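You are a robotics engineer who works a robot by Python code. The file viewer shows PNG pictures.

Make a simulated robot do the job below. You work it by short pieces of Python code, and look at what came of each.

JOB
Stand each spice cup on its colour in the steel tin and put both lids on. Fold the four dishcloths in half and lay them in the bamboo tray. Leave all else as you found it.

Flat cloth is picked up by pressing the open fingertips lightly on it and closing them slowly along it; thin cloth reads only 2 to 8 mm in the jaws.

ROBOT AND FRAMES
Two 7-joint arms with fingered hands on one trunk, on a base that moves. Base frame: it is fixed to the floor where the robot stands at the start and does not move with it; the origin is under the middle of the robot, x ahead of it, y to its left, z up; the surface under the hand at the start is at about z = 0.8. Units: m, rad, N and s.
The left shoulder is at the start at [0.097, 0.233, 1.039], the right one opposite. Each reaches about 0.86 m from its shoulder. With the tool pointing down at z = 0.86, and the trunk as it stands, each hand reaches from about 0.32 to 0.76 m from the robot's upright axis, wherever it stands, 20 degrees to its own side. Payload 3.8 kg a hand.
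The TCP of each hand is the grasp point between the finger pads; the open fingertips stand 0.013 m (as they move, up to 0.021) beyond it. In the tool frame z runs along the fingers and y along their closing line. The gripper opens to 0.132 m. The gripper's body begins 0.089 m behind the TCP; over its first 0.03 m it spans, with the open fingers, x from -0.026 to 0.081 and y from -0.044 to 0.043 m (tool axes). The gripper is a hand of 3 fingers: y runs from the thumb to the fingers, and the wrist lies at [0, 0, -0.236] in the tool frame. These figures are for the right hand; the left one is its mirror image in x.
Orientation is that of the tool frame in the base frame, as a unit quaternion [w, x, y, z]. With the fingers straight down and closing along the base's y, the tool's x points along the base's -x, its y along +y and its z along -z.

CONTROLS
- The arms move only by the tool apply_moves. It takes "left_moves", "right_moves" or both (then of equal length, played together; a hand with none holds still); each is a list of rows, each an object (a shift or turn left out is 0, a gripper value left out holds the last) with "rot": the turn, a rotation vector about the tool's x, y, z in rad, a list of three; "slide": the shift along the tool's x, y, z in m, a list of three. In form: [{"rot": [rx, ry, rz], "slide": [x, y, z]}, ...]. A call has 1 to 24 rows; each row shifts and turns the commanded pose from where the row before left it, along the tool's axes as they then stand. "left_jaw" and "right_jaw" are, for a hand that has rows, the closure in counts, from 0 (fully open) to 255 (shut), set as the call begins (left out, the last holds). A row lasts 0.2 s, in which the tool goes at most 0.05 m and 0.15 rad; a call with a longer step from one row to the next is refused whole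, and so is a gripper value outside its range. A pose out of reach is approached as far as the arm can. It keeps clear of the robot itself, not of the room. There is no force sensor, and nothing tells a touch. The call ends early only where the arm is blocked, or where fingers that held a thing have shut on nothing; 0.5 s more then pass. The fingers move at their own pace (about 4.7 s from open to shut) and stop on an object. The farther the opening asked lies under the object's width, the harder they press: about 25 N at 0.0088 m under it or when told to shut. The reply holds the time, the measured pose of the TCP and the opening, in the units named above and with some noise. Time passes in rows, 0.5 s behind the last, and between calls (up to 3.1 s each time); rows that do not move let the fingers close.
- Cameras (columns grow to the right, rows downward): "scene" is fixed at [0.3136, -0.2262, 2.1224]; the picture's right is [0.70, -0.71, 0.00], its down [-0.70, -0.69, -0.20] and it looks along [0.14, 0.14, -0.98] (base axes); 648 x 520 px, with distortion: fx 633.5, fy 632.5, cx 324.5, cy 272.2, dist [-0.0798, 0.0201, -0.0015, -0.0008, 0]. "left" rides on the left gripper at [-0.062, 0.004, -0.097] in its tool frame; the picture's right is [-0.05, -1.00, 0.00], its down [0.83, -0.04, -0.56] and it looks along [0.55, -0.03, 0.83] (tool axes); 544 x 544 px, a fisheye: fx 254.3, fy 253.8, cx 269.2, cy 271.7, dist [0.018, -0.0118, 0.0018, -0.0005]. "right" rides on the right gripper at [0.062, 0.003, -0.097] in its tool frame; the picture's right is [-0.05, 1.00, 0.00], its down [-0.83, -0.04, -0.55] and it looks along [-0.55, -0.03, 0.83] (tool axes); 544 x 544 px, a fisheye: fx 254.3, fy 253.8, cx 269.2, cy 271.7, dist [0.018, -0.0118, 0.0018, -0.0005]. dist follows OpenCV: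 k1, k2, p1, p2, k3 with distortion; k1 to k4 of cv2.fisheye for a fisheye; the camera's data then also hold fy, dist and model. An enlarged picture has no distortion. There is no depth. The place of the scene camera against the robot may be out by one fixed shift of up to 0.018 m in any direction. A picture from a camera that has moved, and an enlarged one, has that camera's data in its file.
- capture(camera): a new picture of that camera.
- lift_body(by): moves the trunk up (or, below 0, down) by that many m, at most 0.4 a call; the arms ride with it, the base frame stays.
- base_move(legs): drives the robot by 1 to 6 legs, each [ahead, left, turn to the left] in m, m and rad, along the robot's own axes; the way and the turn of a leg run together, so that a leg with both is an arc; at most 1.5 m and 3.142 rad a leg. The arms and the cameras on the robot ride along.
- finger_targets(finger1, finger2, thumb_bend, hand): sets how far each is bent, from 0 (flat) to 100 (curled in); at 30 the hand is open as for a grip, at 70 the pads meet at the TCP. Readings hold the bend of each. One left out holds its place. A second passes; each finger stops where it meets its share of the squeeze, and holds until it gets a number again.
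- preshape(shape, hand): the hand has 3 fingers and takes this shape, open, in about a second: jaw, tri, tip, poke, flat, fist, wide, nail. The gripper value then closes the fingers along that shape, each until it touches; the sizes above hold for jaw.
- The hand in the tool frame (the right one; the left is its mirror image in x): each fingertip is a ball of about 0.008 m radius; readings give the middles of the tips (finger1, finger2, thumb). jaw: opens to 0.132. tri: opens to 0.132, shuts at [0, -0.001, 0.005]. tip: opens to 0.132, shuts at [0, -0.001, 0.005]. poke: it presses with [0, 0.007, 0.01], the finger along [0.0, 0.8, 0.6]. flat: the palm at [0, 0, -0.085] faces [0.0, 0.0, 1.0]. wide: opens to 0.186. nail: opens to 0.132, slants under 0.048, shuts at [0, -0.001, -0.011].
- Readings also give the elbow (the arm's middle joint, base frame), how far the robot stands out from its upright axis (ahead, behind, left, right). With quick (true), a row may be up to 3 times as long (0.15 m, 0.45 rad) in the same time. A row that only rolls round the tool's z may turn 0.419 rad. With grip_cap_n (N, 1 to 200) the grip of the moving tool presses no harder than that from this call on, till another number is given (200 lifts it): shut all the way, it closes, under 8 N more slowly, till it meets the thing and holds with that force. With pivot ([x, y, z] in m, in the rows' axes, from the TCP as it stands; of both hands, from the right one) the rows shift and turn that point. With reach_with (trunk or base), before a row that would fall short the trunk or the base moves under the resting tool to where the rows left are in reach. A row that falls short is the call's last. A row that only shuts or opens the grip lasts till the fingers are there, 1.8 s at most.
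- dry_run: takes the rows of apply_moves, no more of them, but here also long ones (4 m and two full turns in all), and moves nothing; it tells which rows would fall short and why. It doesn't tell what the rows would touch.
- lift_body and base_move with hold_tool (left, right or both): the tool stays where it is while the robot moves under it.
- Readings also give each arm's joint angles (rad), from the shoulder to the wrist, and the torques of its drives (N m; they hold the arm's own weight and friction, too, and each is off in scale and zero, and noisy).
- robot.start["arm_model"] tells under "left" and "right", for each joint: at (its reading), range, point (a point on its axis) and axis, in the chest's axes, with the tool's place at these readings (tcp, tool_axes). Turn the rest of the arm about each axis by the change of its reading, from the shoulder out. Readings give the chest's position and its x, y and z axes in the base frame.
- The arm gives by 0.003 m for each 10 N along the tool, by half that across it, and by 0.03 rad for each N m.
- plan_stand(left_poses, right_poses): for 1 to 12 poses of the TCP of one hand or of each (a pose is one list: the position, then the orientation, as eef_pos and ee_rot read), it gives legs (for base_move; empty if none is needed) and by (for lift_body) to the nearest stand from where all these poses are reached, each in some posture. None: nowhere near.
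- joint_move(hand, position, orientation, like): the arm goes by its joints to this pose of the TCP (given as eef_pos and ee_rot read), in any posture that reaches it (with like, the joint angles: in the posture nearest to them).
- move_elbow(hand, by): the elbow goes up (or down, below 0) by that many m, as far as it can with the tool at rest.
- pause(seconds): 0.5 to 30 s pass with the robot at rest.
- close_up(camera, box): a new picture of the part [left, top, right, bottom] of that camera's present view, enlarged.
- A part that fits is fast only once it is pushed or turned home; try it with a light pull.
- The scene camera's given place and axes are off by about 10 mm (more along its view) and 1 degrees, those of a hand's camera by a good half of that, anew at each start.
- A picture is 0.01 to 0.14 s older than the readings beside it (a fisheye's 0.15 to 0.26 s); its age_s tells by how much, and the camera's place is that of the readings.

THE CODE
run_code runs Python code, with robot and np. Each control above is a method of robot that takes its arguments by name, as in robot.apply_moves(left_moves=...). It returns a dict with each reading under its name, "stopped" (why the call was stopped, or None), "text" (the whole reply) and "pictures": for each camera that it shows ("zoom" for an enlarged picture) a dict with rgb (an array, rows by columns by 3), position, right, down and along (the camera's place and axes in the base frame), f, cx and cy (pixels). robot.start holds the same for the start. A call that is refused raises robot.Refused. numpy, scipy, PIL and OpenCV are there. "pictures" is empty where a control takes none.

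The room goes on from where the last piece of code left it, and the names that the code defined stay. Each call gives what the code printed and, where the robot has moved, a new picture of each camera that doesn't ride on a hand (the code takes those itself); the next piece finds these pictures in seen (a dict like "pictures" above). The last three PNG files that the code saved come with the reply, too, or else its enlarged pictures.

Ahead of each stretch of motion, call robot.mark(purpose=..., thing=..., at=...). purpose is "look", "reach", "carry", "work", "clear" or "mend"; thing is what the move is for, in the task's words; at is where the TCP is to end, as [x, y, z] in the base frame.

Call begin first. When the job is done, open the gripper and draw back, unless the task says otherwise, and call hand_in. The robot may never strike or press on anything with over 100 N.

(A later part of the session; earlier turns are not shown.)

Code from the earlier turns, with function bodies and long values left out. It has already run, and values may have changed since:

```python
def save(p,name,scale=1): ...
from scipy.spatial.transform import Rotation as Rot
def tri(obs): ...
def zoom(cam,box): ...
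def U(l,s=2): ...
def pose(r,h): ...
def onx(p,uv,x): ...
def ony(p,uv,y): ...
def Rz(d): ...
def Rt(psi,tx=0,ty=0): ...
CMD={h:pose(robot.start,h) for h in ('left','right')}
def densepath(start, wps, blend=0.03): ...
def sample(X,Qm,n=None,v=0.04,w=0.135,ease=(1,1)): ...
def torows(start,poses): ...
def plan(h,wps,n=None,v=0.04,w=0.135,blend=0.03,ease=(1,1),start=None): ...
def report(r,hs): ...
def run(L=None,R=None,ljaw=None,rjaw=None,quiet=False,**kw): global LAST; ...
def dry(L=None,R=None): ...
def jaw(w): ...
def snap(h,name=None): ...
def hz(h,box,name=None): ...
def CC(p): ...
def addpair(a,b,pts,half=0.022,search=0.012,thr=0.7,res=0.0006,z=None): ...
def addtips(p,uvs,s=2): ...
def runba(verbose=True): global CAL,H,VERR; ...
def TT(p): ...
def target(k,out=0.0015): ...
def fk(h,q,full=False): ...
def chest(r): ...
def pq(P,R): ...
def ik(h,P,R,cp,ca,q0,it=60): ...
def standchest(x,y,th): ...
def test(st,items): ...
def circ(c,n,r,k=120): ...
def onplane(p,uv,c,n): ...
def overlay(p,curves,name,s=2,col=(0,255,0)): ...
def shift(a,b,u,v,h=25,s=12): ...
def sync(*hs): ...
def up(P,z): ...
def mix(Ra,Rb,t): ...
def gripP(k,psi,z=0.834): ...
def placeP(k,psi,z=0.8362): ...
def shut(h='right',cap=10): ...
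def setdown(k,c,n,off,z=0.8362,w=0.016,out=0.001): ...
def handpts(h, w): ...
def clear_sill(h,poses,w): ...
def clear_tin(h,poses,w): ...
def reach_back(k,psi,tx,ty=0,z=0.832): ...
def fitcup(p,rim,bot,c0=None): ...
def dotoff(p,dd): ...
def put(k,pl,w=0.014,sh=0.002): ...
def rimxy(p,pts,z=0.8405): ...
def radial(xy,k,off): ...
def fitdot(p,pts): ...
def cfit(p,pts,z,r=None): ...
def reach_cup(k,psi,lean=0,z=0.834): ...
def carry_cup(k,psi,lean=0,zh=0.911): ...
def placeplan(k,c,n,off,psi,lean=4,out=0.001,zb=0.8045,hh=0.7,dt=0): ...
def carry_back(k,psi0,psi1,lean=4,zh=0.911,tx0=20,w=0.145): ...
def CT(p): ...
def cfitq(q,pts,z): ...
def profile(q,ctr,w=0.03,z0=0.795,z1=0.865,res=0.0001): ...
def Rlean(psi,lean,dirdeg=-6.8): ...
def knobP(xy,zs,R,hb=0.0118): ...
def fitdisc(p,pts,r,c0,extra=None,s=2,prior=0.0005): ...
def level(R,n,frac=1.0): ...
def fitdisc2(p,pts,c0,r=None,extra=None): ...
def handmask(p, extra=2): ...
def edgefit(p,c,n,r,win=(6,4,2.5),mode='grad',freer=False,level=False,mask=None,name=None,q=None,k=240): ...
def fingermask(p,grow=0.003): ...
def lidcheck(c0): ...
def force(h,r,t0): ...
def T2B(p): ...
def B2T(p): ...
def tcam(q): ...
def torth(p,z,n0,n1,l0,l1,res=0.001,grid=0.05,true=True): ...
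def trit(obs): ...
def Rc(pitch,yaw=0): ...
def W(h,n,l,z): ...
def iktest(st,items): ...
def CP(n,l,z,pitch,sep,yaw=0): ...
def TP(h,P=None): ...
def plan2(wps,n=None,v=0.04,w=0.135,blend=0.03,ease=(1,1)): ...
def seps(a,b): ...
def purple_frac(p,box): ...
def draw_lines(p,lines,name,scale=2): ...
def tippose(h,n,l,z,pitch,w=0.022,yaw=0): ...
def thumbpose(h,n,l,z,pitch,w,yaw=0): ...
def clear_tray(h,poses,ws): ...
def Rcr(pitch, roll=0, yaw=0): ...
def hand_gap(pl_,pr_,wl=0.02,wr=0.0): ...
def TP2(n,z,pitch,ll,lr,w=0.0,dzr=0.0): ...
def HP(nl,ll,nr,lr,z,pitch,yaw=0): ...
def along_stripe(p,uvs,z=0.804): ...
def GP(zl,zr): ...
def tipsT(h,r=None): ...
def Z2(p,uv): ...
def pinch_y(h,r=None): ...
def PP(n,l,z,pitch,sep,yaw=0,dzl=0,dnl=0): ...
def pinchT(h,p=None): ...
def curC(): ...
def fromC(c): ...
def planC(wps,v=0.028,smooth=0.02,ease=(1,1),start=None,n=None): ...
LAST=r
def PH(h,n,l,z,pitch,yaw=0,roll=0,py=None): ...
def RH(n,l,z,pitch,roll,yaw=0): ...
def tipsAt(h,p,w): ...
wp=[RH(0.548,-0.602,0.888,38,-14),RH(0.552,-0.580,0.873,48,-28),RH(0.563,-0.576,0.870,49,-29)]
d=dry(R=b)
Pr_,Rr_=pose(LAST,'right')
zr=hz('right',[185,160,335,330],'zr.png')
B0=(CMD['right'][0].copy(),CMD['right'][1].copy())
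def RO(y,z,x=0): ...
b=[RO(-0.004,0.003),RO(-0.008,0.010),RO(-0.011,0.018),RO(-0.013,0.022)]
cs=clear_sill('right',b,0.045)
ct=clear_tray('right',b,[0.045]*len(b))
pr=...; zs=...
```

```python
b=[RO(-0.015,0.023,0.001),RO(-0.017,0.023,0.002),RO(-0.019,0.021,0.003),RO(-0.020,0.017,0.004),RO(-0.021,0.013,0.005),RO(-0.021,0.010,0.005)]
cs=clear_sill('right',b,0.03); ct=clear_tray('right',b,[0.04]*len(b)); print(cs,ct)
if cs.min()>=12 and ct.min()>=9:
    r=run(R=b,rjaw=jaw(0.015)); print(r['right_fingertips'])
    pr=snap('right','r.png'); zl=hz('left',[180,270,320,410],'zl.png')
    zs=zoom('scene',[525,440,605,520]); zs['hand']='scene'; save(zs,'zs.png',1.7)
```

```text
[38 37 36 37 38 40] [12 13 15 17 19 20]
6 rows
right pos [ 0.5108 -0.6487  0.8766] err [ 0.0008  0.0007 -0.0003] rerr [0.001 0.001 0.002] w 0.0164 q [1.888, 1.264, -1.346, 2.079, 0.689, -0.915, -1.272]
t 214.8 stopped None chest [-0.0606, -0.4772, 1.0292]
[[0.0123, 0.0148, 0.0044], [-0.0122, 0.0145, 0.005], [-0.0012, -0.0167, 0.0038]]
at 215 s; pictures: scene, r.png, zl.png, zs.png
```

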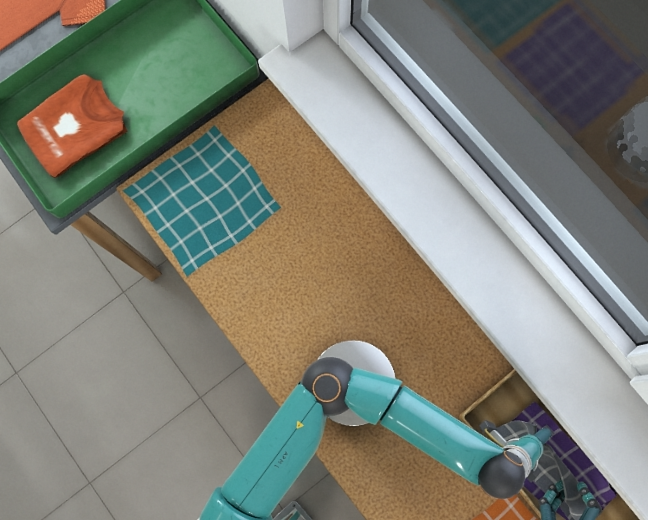

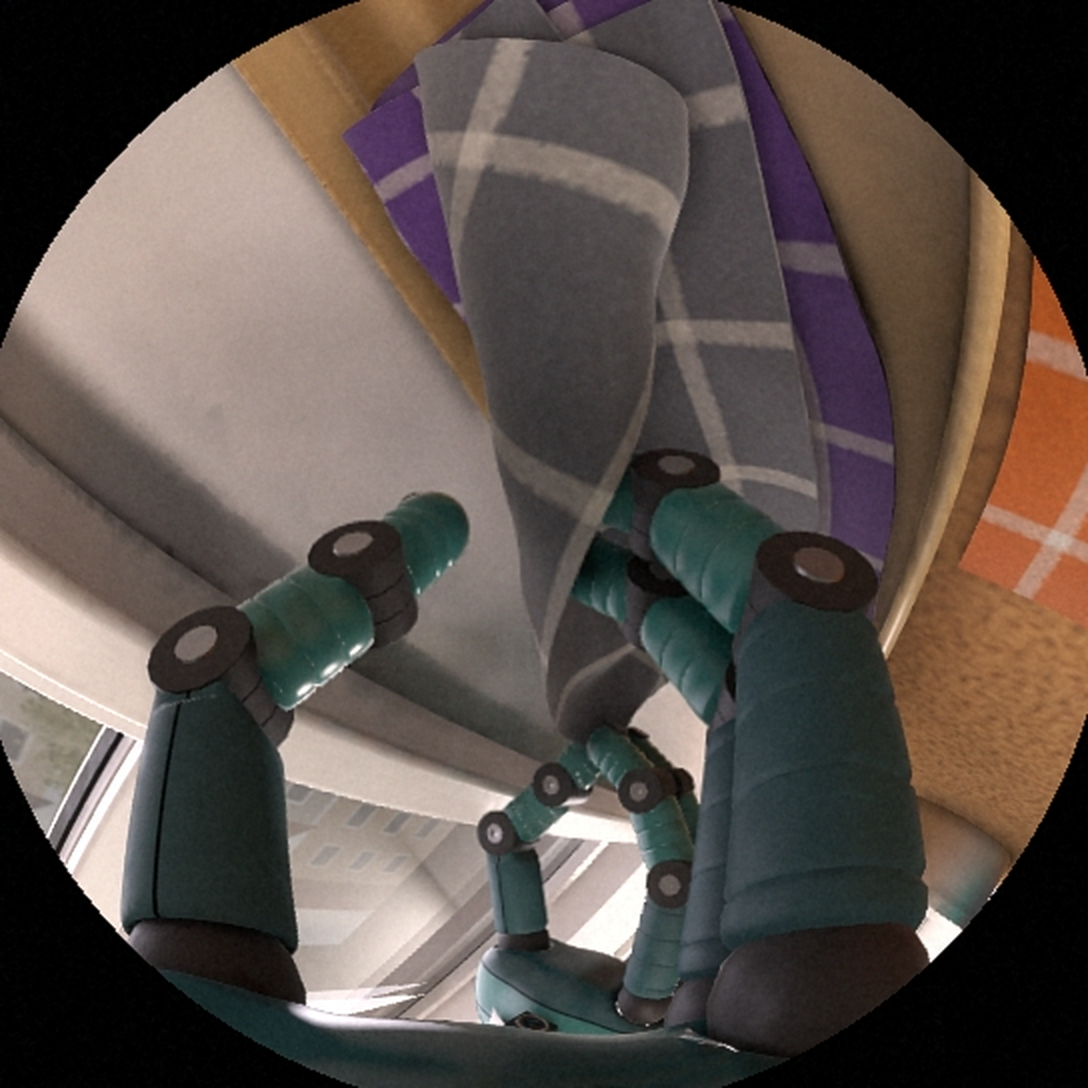

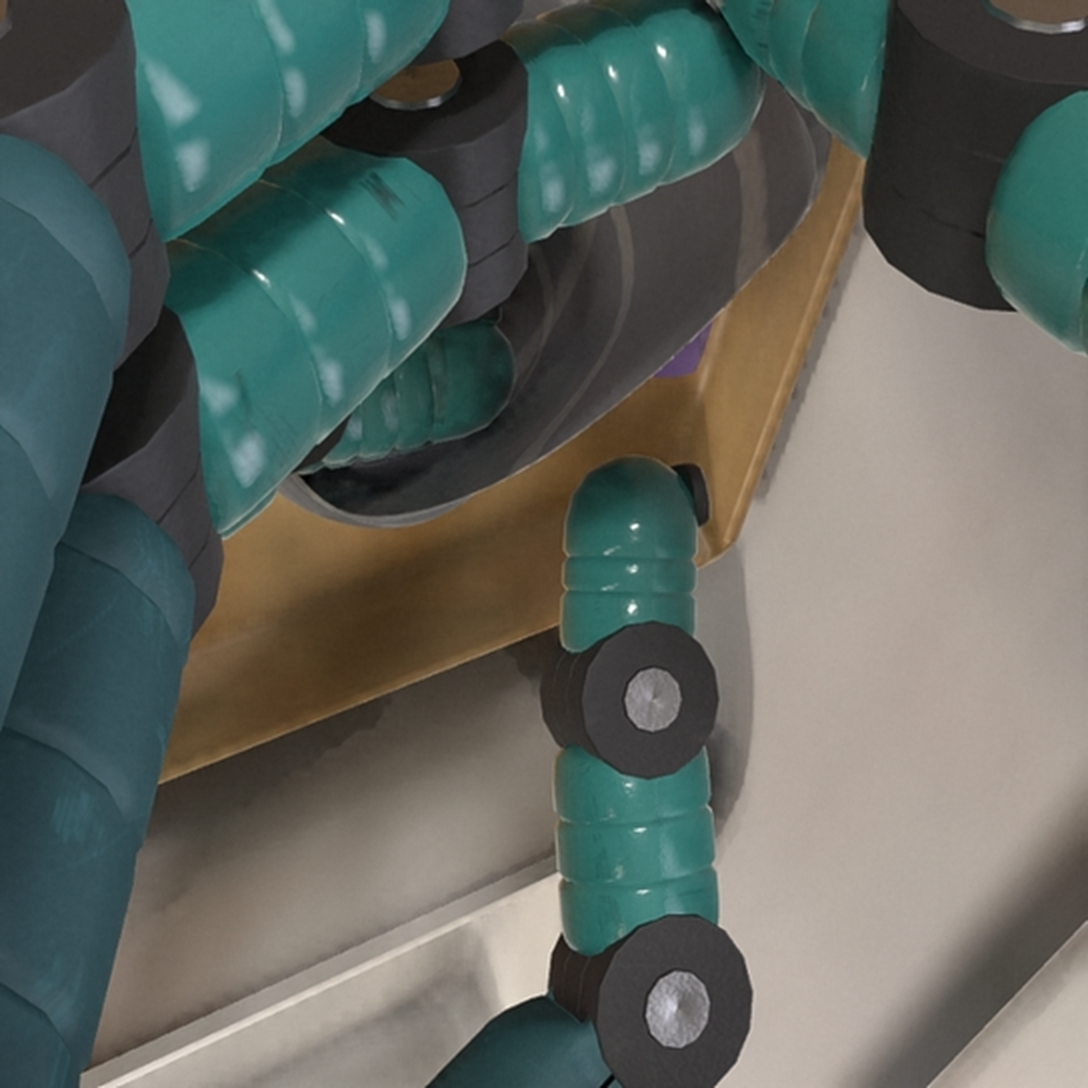

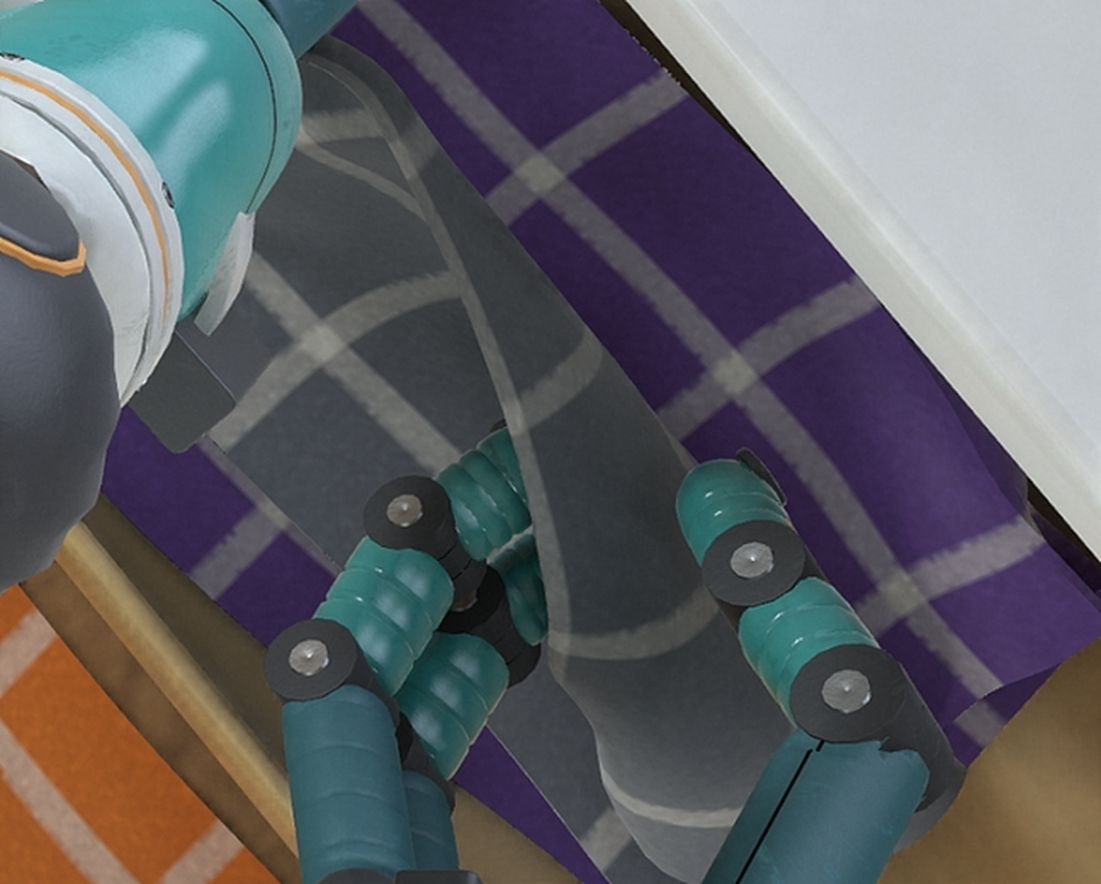

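```python
b=[RO(-0.021,0.008,0.005),RO(-0.021,0.006,0.005),RO(-0.021,0.0055,0.005),RO(-0.021,0.0055,0.005)]
r=run(R=b,rjaw=255,grip_cap_n=25); print(r['right_fingertips'])
pr=snap('right'); zr=hz('right',[200,170,360,340],'zr.png'); zl=hz('left',[180,270,320,410],'zl.png')
zs=zoom('scene',[525,440,605,520]); zs['hand']='scene'; save(zs,'zs.png',1.7)
```

```text
4 rows
right pos [ 0.507  -0.6499  0.8791] err [ 0.0006  0.0006 -0.0004] rerr [0.001 0.001 0.002] w 0.0 q [1.89, 1.274, -1.342, 2.094, 0.695, -0.92, -1.271]
t 216.0 stopped None chest [-0.0606, -0.4772, 1.0292]
[[0.0121, 0.0062, 0.0063], [-0.0114, 0.009, 0.0068], [0.0003, -0.0093, 0.0054]]
at 217 s; pictures: scene, zr.png, zl.png, zs.png
```

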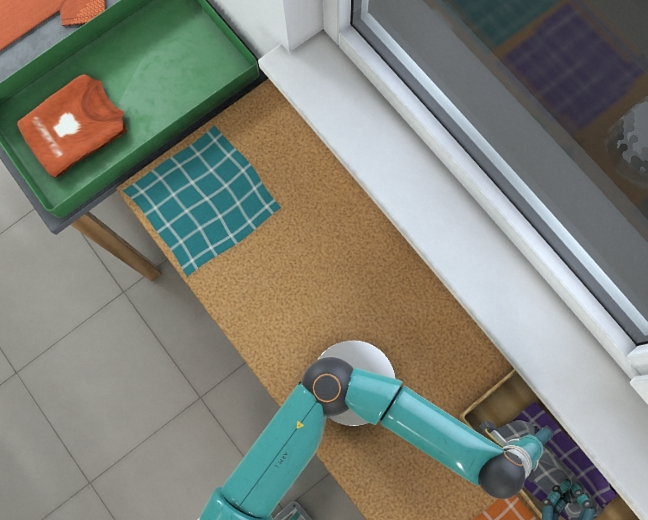

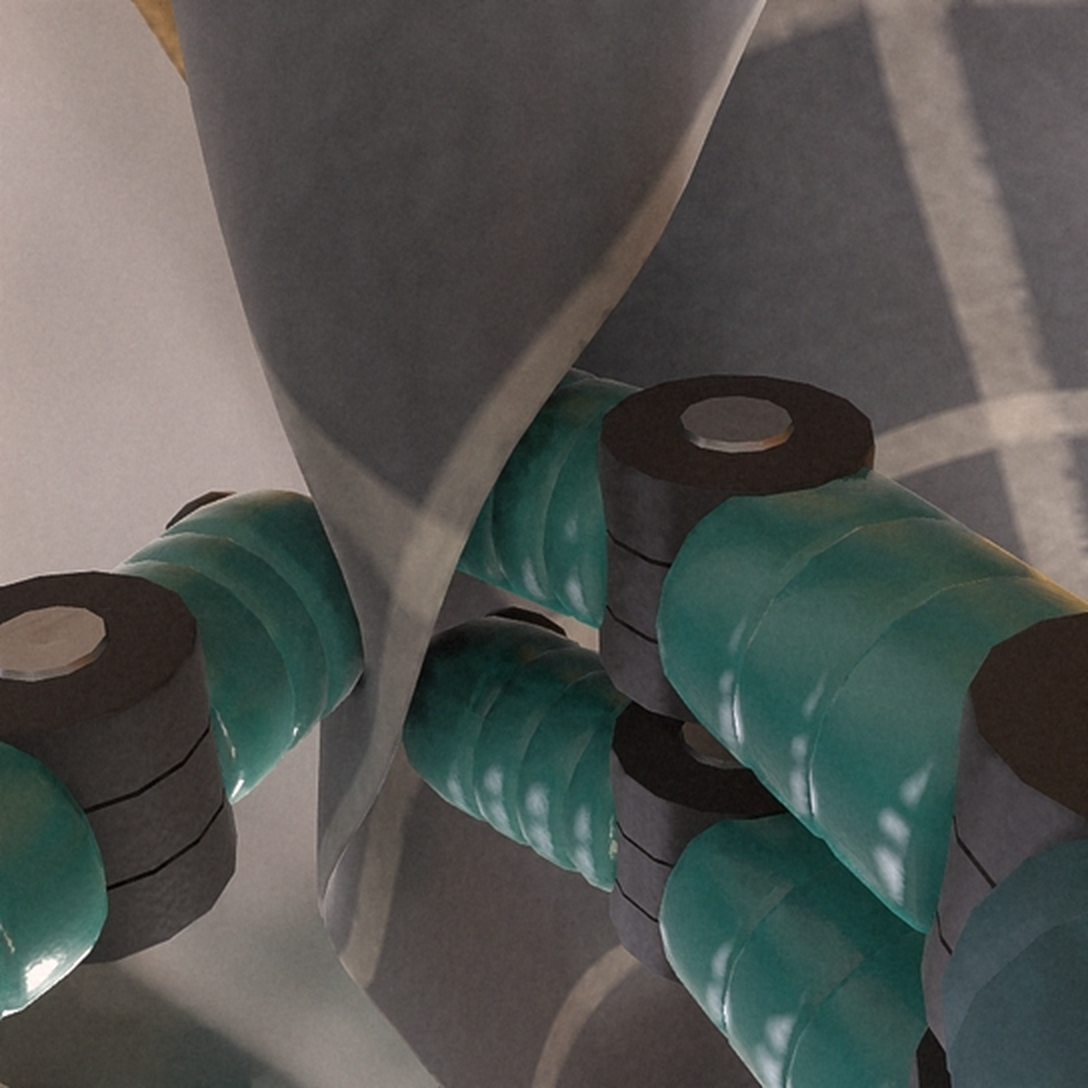

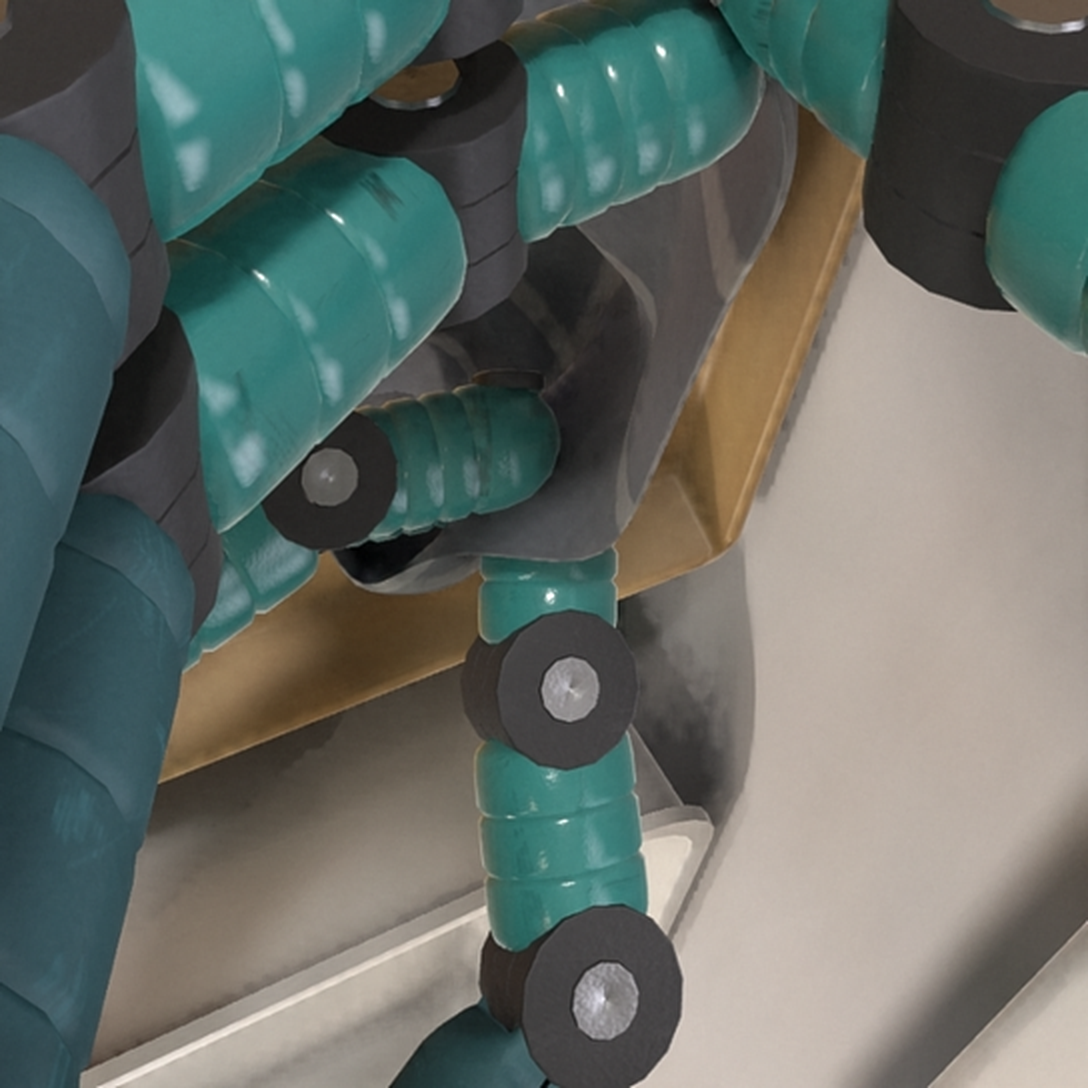

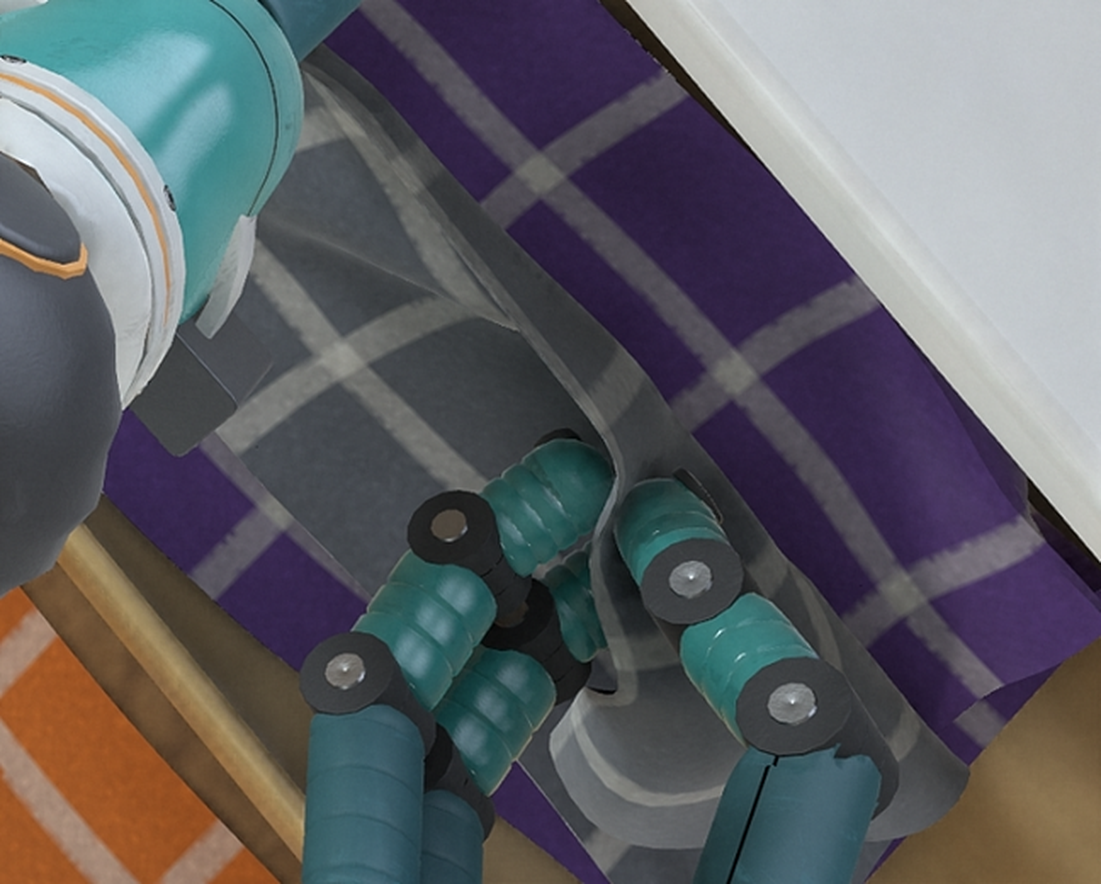

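```python
from scipy.spatial.transform import Slerp
PY={'left':pinch_y('left'),'right':-0.001}
def withR(a,h,R0,R1,u):
    sl=Slerp([0,1],Rot.from_matrix([R0,R1])); out=[]
    for (P,R_),t in zip(a,u):
        Rn=sl(float(np.clip(t,0,1))).as_matrix(); out.append((P+R_[:,1]*PY[h]-Rn[:,1]*PY[h],Rn))
    return out
print(curC().round(4))
SEP=0.117; LC=-0.5365
c0=curC(); c0[3]=30; c0[7]=0
a,b,C=planC([(0.566,-0.533,0.935,30,SEP-0.001,0,0.008),(0.535,-0.535,0.968,30,SEP),(0.44,LC,0.962,30,SEP)],v=0.026,start=c0)
u=np.arange(1,len(a)+1)/7.0
a=withR(a,'left',CMD['left'][1],Rc(30),u); b=withR(b,'right',CMD['right'][1],Rc(30),u)
cs=np.r_[clear_sill('left',a,0.0),clear_sill('right',b,0.0)]; g=[round(float(hand_gap(x,y,0,0)),3) for x,y in zip(a,b)]
print(len(a),cs,g,[round(1000*np.linalg.norm(pinchT('left',x)-pinchT('right',y)),1) for x,y in zip(a,b)]); d=dry(L=a,R=b)
if 'every row' in d['text'] and cs.min()>=12 and min(g)>0.012:
    robot.mark(purpose='mend',thing='grey dishcloth (let it hang evenly)',at=a[-1][0].round(3).tolist())
    r=run(L=a,R=b); print(r['right_fingertips'])
    pl=snap('left','l.png'); pr=snap('right','r.png')
    zs=zoom('scene',[450,410,610,520]); zs['hand']='scene'; save(zs,'zs.png',1.5)
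```

```text
[  0.5818  -0.5303   0.8895  40.1349   0.1127   0.0004   0.0211 -25.239 ]
9 [ 27  34  46  66  88 114 140 161 171  43  45  53  68  89 113 137 158 168] [0.066, 0.067, 0.06, 0.049, 0.039, 0.029, 0.02, 0.02, 0.02] [np.float64(114.9), np.float64(115.5), np.float64(116.3), np.float64(116.7), np.float64(117.0), np.float64(117.0), np.float64(117.0), np.float64(117.0), np.float64(117.0)]
every row is in reach
left fingertips at the last pose, as now bent (base frame): [[0.379, -0.514, 0.955], [0.377, -0.538, 0.954], [0.388, -0.527, 0.961]]
right fingertips at the last pose, as now bent (base frame): [[0.363, -0.654, 0.955], [0.365, -0.63, 0.954], [0.374, -0.643, 0.962]]
9 rows
left pos [ 0.3732 -0.5247  0.9547] err [-0.0006  0.001   0.0007] rerr [-0.002 -0.002 -0.   ] w 0.0048 q [2.363, 0.826, -1.292, 2.044, -1.721, 1.649, 1.724]
right pos [ 0.3651 -0.6414  0.9622] err [ 0.0005  0.0009 -0.0005] rerr [-0.002  0.001  0.001] w 0.0 q [2.386, 1.216, -1.356, 2.232, 1.487, -1.536, -1.581]
t 218.9 stopped None chest [-0.0604, -0.4773, 1.03]
[[0.0119, 0.0038, 0.0047], [-0.0123, 0.0051, 0.0062], [0.0001, -0.0071, 0.0048]]
at 220 s; pictures: scene, l.png, r.png, zs.png
```

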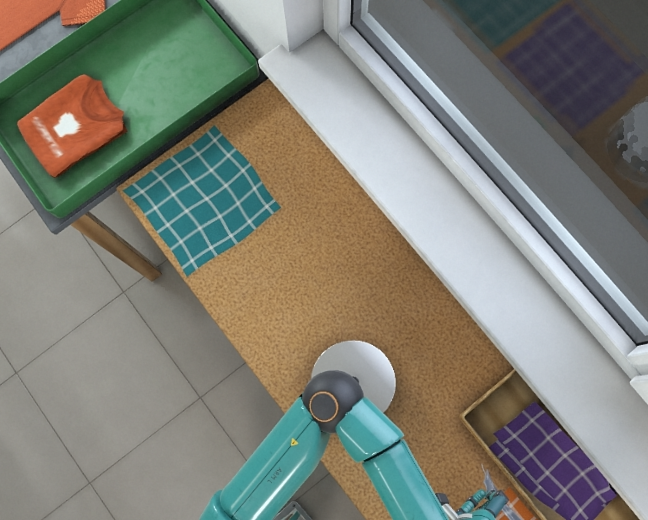

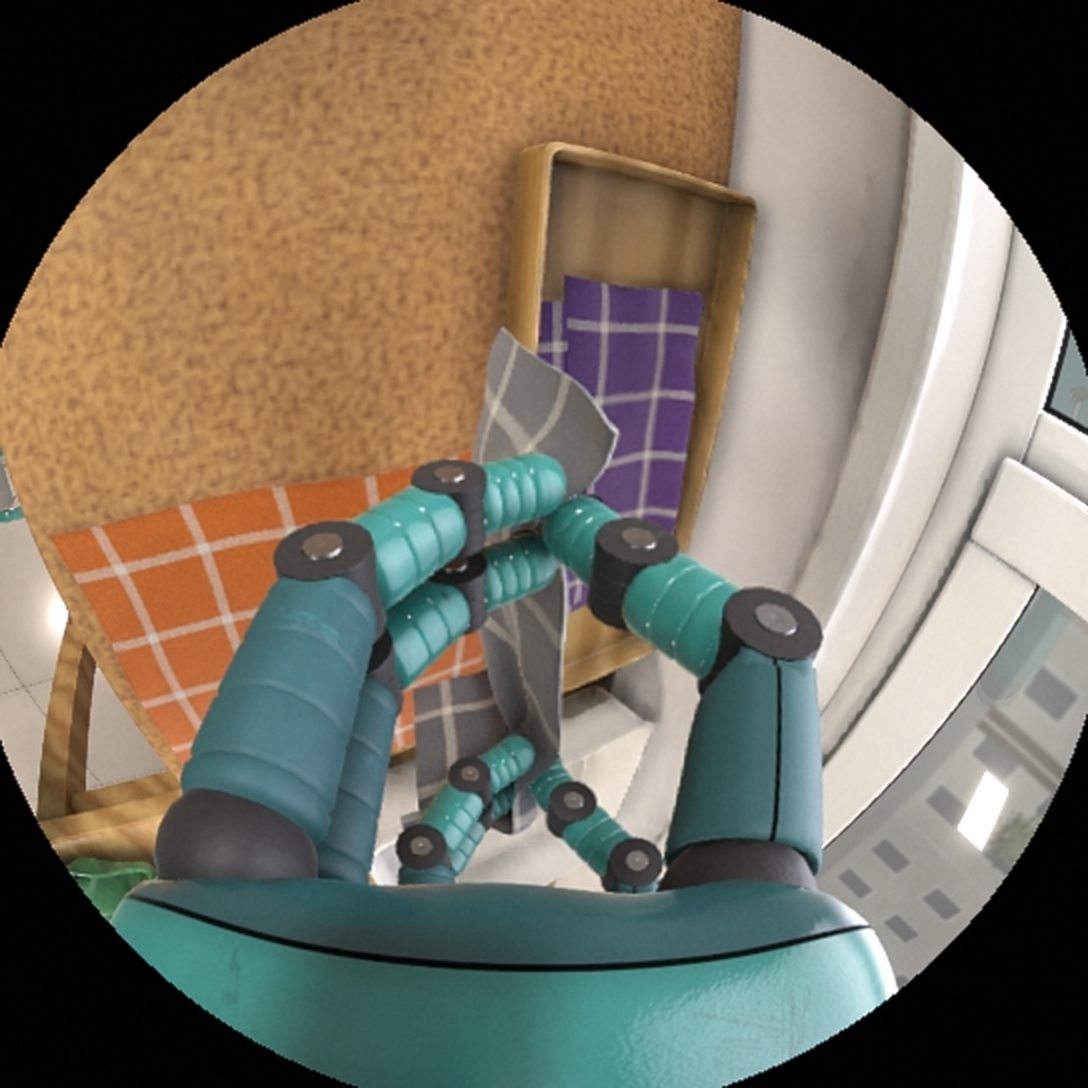

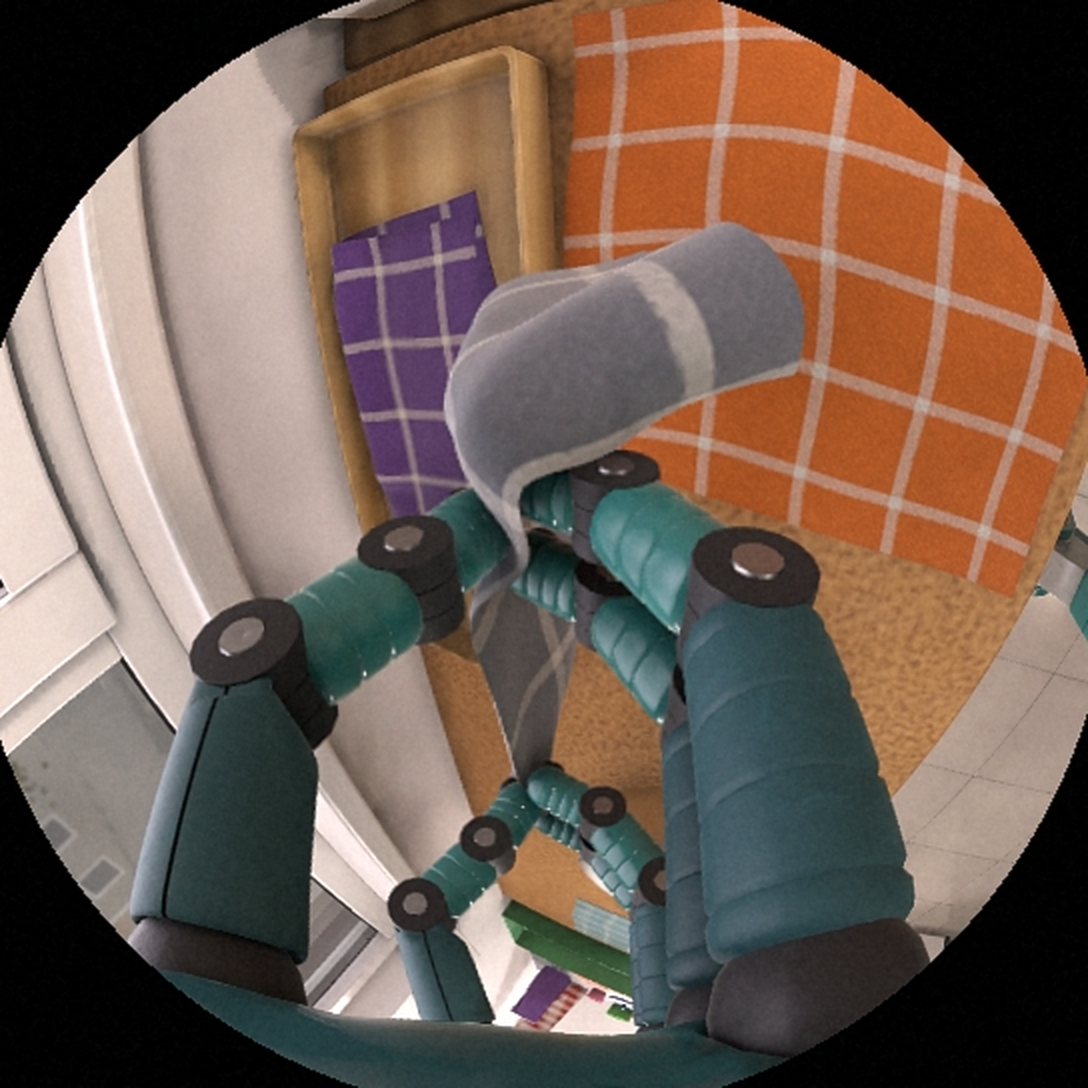

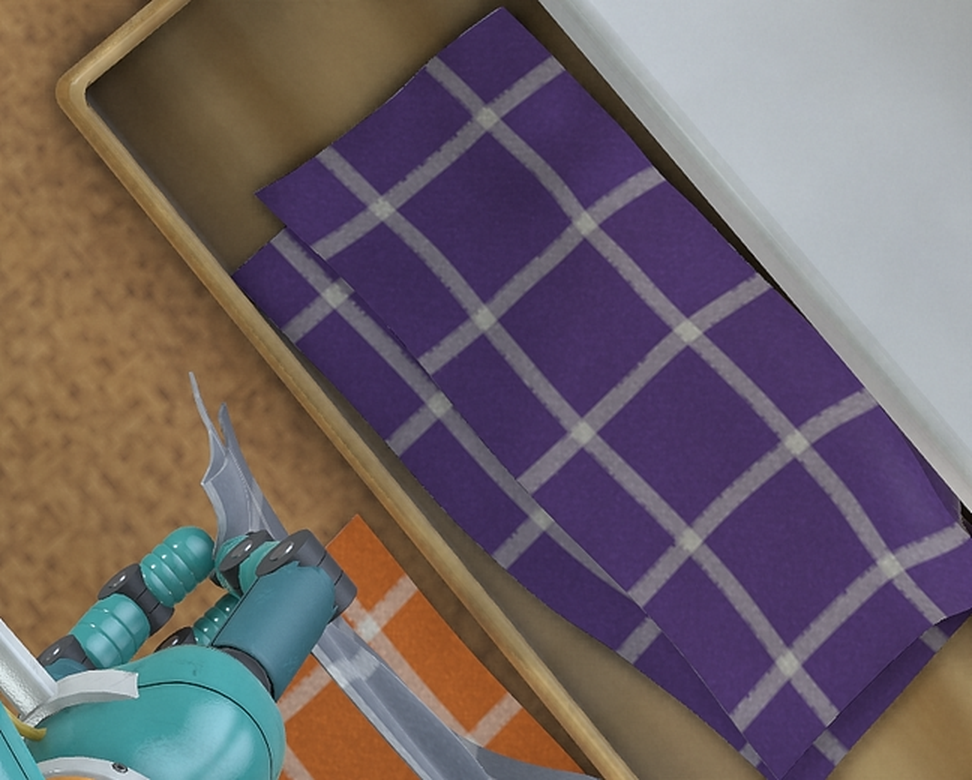

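```python
b=plan('right',[PH('right',0.44,LC-SEP/2,0.962,6,yaw=10)],n=4)
a=plan('left',[PH('left',0.44,LC+SEP/2,0.962,18)],n=4)
g=[round(float(hand_gap(x,y,0,0)),3) for x,y in zip(a,b)]; print(g,B2T(b[-1][1][:,0]).round(2)); d=dry(L=a,R=b)
if 'every row' in d['text'] and min(g)>0.012:
    r=run(L=a,R=b)
    pl=snap('left','l.png'); pr=snap('right','r.png')
```

```text
[0.022, 0.025, 0.028, 0.029] [ 0.17 -0.98  0.  ]
every row is in reach
left fingertips at the last pose, as now bent (base frame): [[0.378, -0.514, 0.955], [0.376, -0.537, 0.955], [0.388, -0.527, 0.959]]
right fingertips at the last pose, as now bent (base frame): [[0.363, -0.654, 0.957], [0.36, -0.631, 0.956], [0.373, -0.642, 0.959]]
Traceback (most recent call last):
  File "code175", line 5, in <module>
    r=run(L=a,R=b)
  File "code11", line 63, in run
    r=robot.apply_moves(**a); LAST=r
Refused: row 2 steps farther than a row can; nothing moved
at 220 s; pictures: scene
```

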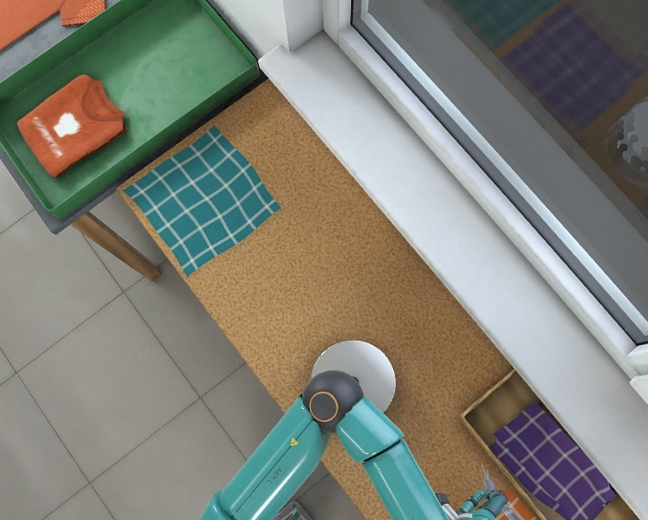

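```python
b=plan('right',[PH('right',0.44,LC-SEP/2,0.962,6,yaw=10)],n=5)
a=plan('left',[PH('left',0.44,LC+SEP/2,0.962,18)],n=5)
r=run(L=a,R=b)
pl=snap('left','l.png'); pr=snap('right','r.png')
```

```text
5 rows
left pos [ 0.3724 -0.5252  0.9562] err [-0.0005  0.0004  0.0003] rerr [-0.002  0.003 -0.003] w 0.0048 q [2.335, 0.812, -1.244, 1.873, -1.532, 1.663, 1.571]
right pos [ 0.3655 -0.6418  0.9626] err [ 0.001   0.0007 -0.0005] rerr [0.003 0.    0.001] w 0.0 q [2.349, 1.143, -1.339, 1.862, 1.871, -1.625, -2.053]
t 221.1 stopped None chest [-0.0608, -0.4772, 1.0309]
at 222 s; pictures: scene, l.png, r.png
```

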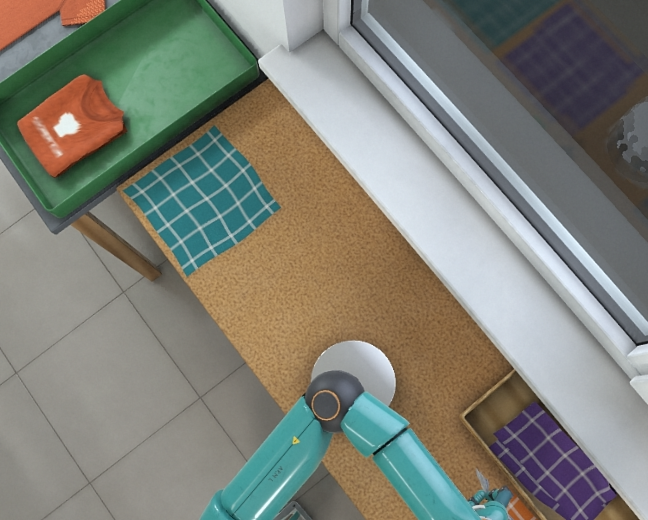

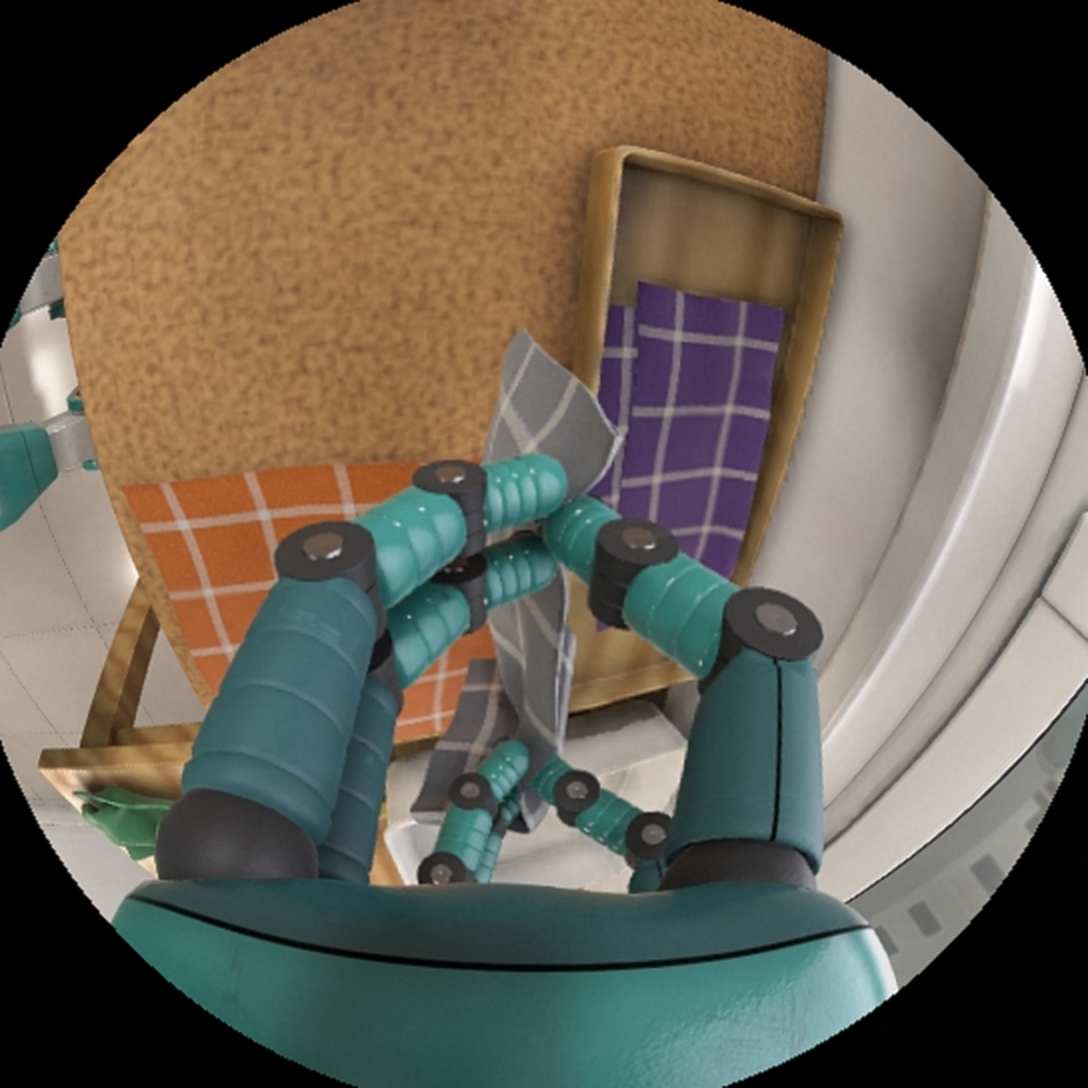

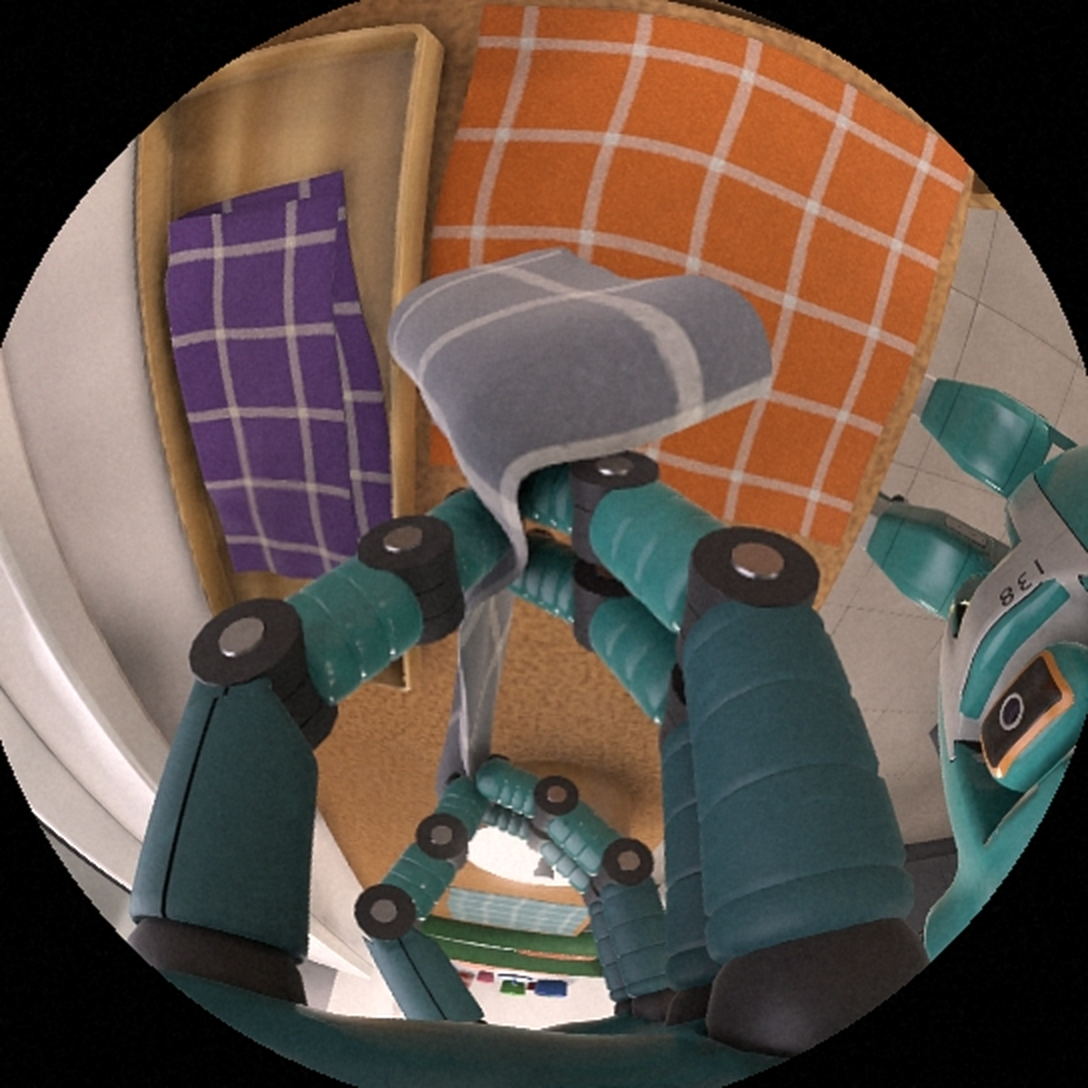

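```python
def pair(nr_,lr_,zr_,s,pl_,pr_,yr=0,yl=0,sep=SEP):
    d=np.array([0,np.cos(np.radians(s)),np.sin(np.radians(s))])*sep
    return PH('left',nr_,lr_+d[1],zr_+d[2],pl_,yaw=yl,roll=-s),PH('right',nr_,lr_,zr_,pr_,yaw=yr,roll=-s)
LR=LC-SEP/2
rows=[pair(0.44-0.005*u,LR,0.962+0.004*u,32*u,18-20*u,6-22*u,10+10*u) for u in (0.1,0.3,0.5,0.7,0.9,1.0)]
a=[x[0] for x in rows]; b=[x[1] for x in rows]
print([round(float(hand_gap(x,y,0,0)),3) for x,y in zip(a,b)]); d=dry(L=a,R=b)
print([round(np.linalg.norm(x['rot']),3) for x in torows(CMD['right'],b)],[round(np.linalg.norm(x['rot']),3) for x in torows(CMD['left'],a)])
```

```text
[0.028, 0.026, 0.023, 0.02, 0.016, 0.014]
every row is in reach
left fingertips at the last pose, as now bent (base frame): [[0.37, -0.531, 1.03], [0.368, -0.551, 1.017], [0.381, -0.542, 1.023]]
right fingertips at the last pose, as now bent (base frame): [[0.359, -0.651, 0.957], [0.351, -0.631, 0.968], [0.366, -0.637, 0.962]]
[np.float64(0.064), np.float64(0.127), np.float64(0.124), np.float64(0.122), np.float64(0.12), np.float64(0.059)] [np.float64(0.066), np.float64(0.132), np.float64(0.132), np.float64(0.132), np.float64(0.132), np.float64(0.066)]
at 222 s; pictures: scene
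```

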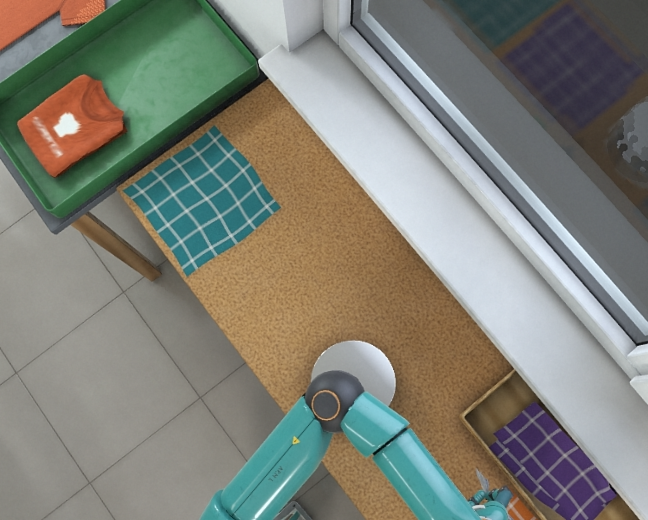

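```python
def pair(nr_,lr_,zr_,s,pl_,pr_,yr=0,yl=0,sep=SEP,kl=0.8):
    d=np.array([0,np.cos(np.radians(s)),np.sin(np.radians(s))])*sep
    return PH('left',nr_,lr_+d[1],zr_+d[2],pl_,yaw=yl,roll=-s*kl),PH('right',nr_,lr_,zr_,pr_,yaw=yr,roll=-s)
rows=[pair(0.44-0.005*u,LR,0.962+0.004*u,34*u,18-6*u,6-22*u,10+10*u) for u in (0.1,0.3,0.5,0.7,0.9,1.0)]
a=[x[0] for x in rows]; b=[x[1] for x in rows]
g=[round(float(hand_gap(x,y,0,0)),3) for x,y in zip(a,b)]; print(g); d=dry(L=a,R=b)
if 'every row' in d['text'] and min(g)>0.018:
    robot.mark(purpose='mend',thing='grey dishcloth (straighten its hanging end)',at=a[-1][0].round(3).tolist())
    r=run(L=a,R=b)
    pl=snap('left','l.png'); pr=snap('right','r.png')
```

```text
[0.031, 0.034, 0.037, 0.04, 0.043, 0.044]
every row is in reach
left fingertips at the last pose, as now bent (base frame): [[0.371, -0.532, 1.031], [0.369, -0.553, 1.019], [0.381, -0.546, 1.028]]
right fingertips at the last pose, as now bent (base frame): [[0.359, -0.65, 0.957], [0.352, -0.631, 0.968], [0.366, -0.637, 0.962]]
6 rows
left pos [ 0.3647 -0.5427  1.0271] err [-0.0007  0.0012  0.0005] rerr [ 0.002  0.001 -0.003] w 0.0048 q [2.712, 0.459, -1.581, 1.339, -1.246, 1.95, 1.283]
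right pos [ 0.3606 -0.6409  0.9674] err [0.0011 0.0012 0.0002] rerr [ 0.007 -0.001  0.002] w 0.0 q [2.084, 1.243, -1.168, 1.628, 2.285, -1.543, -2.627]
t 223.2 stopped None chest [-0.0605, -0.477, 1.0303]
at 224 s; pictures: scene, l.png, r.png
```

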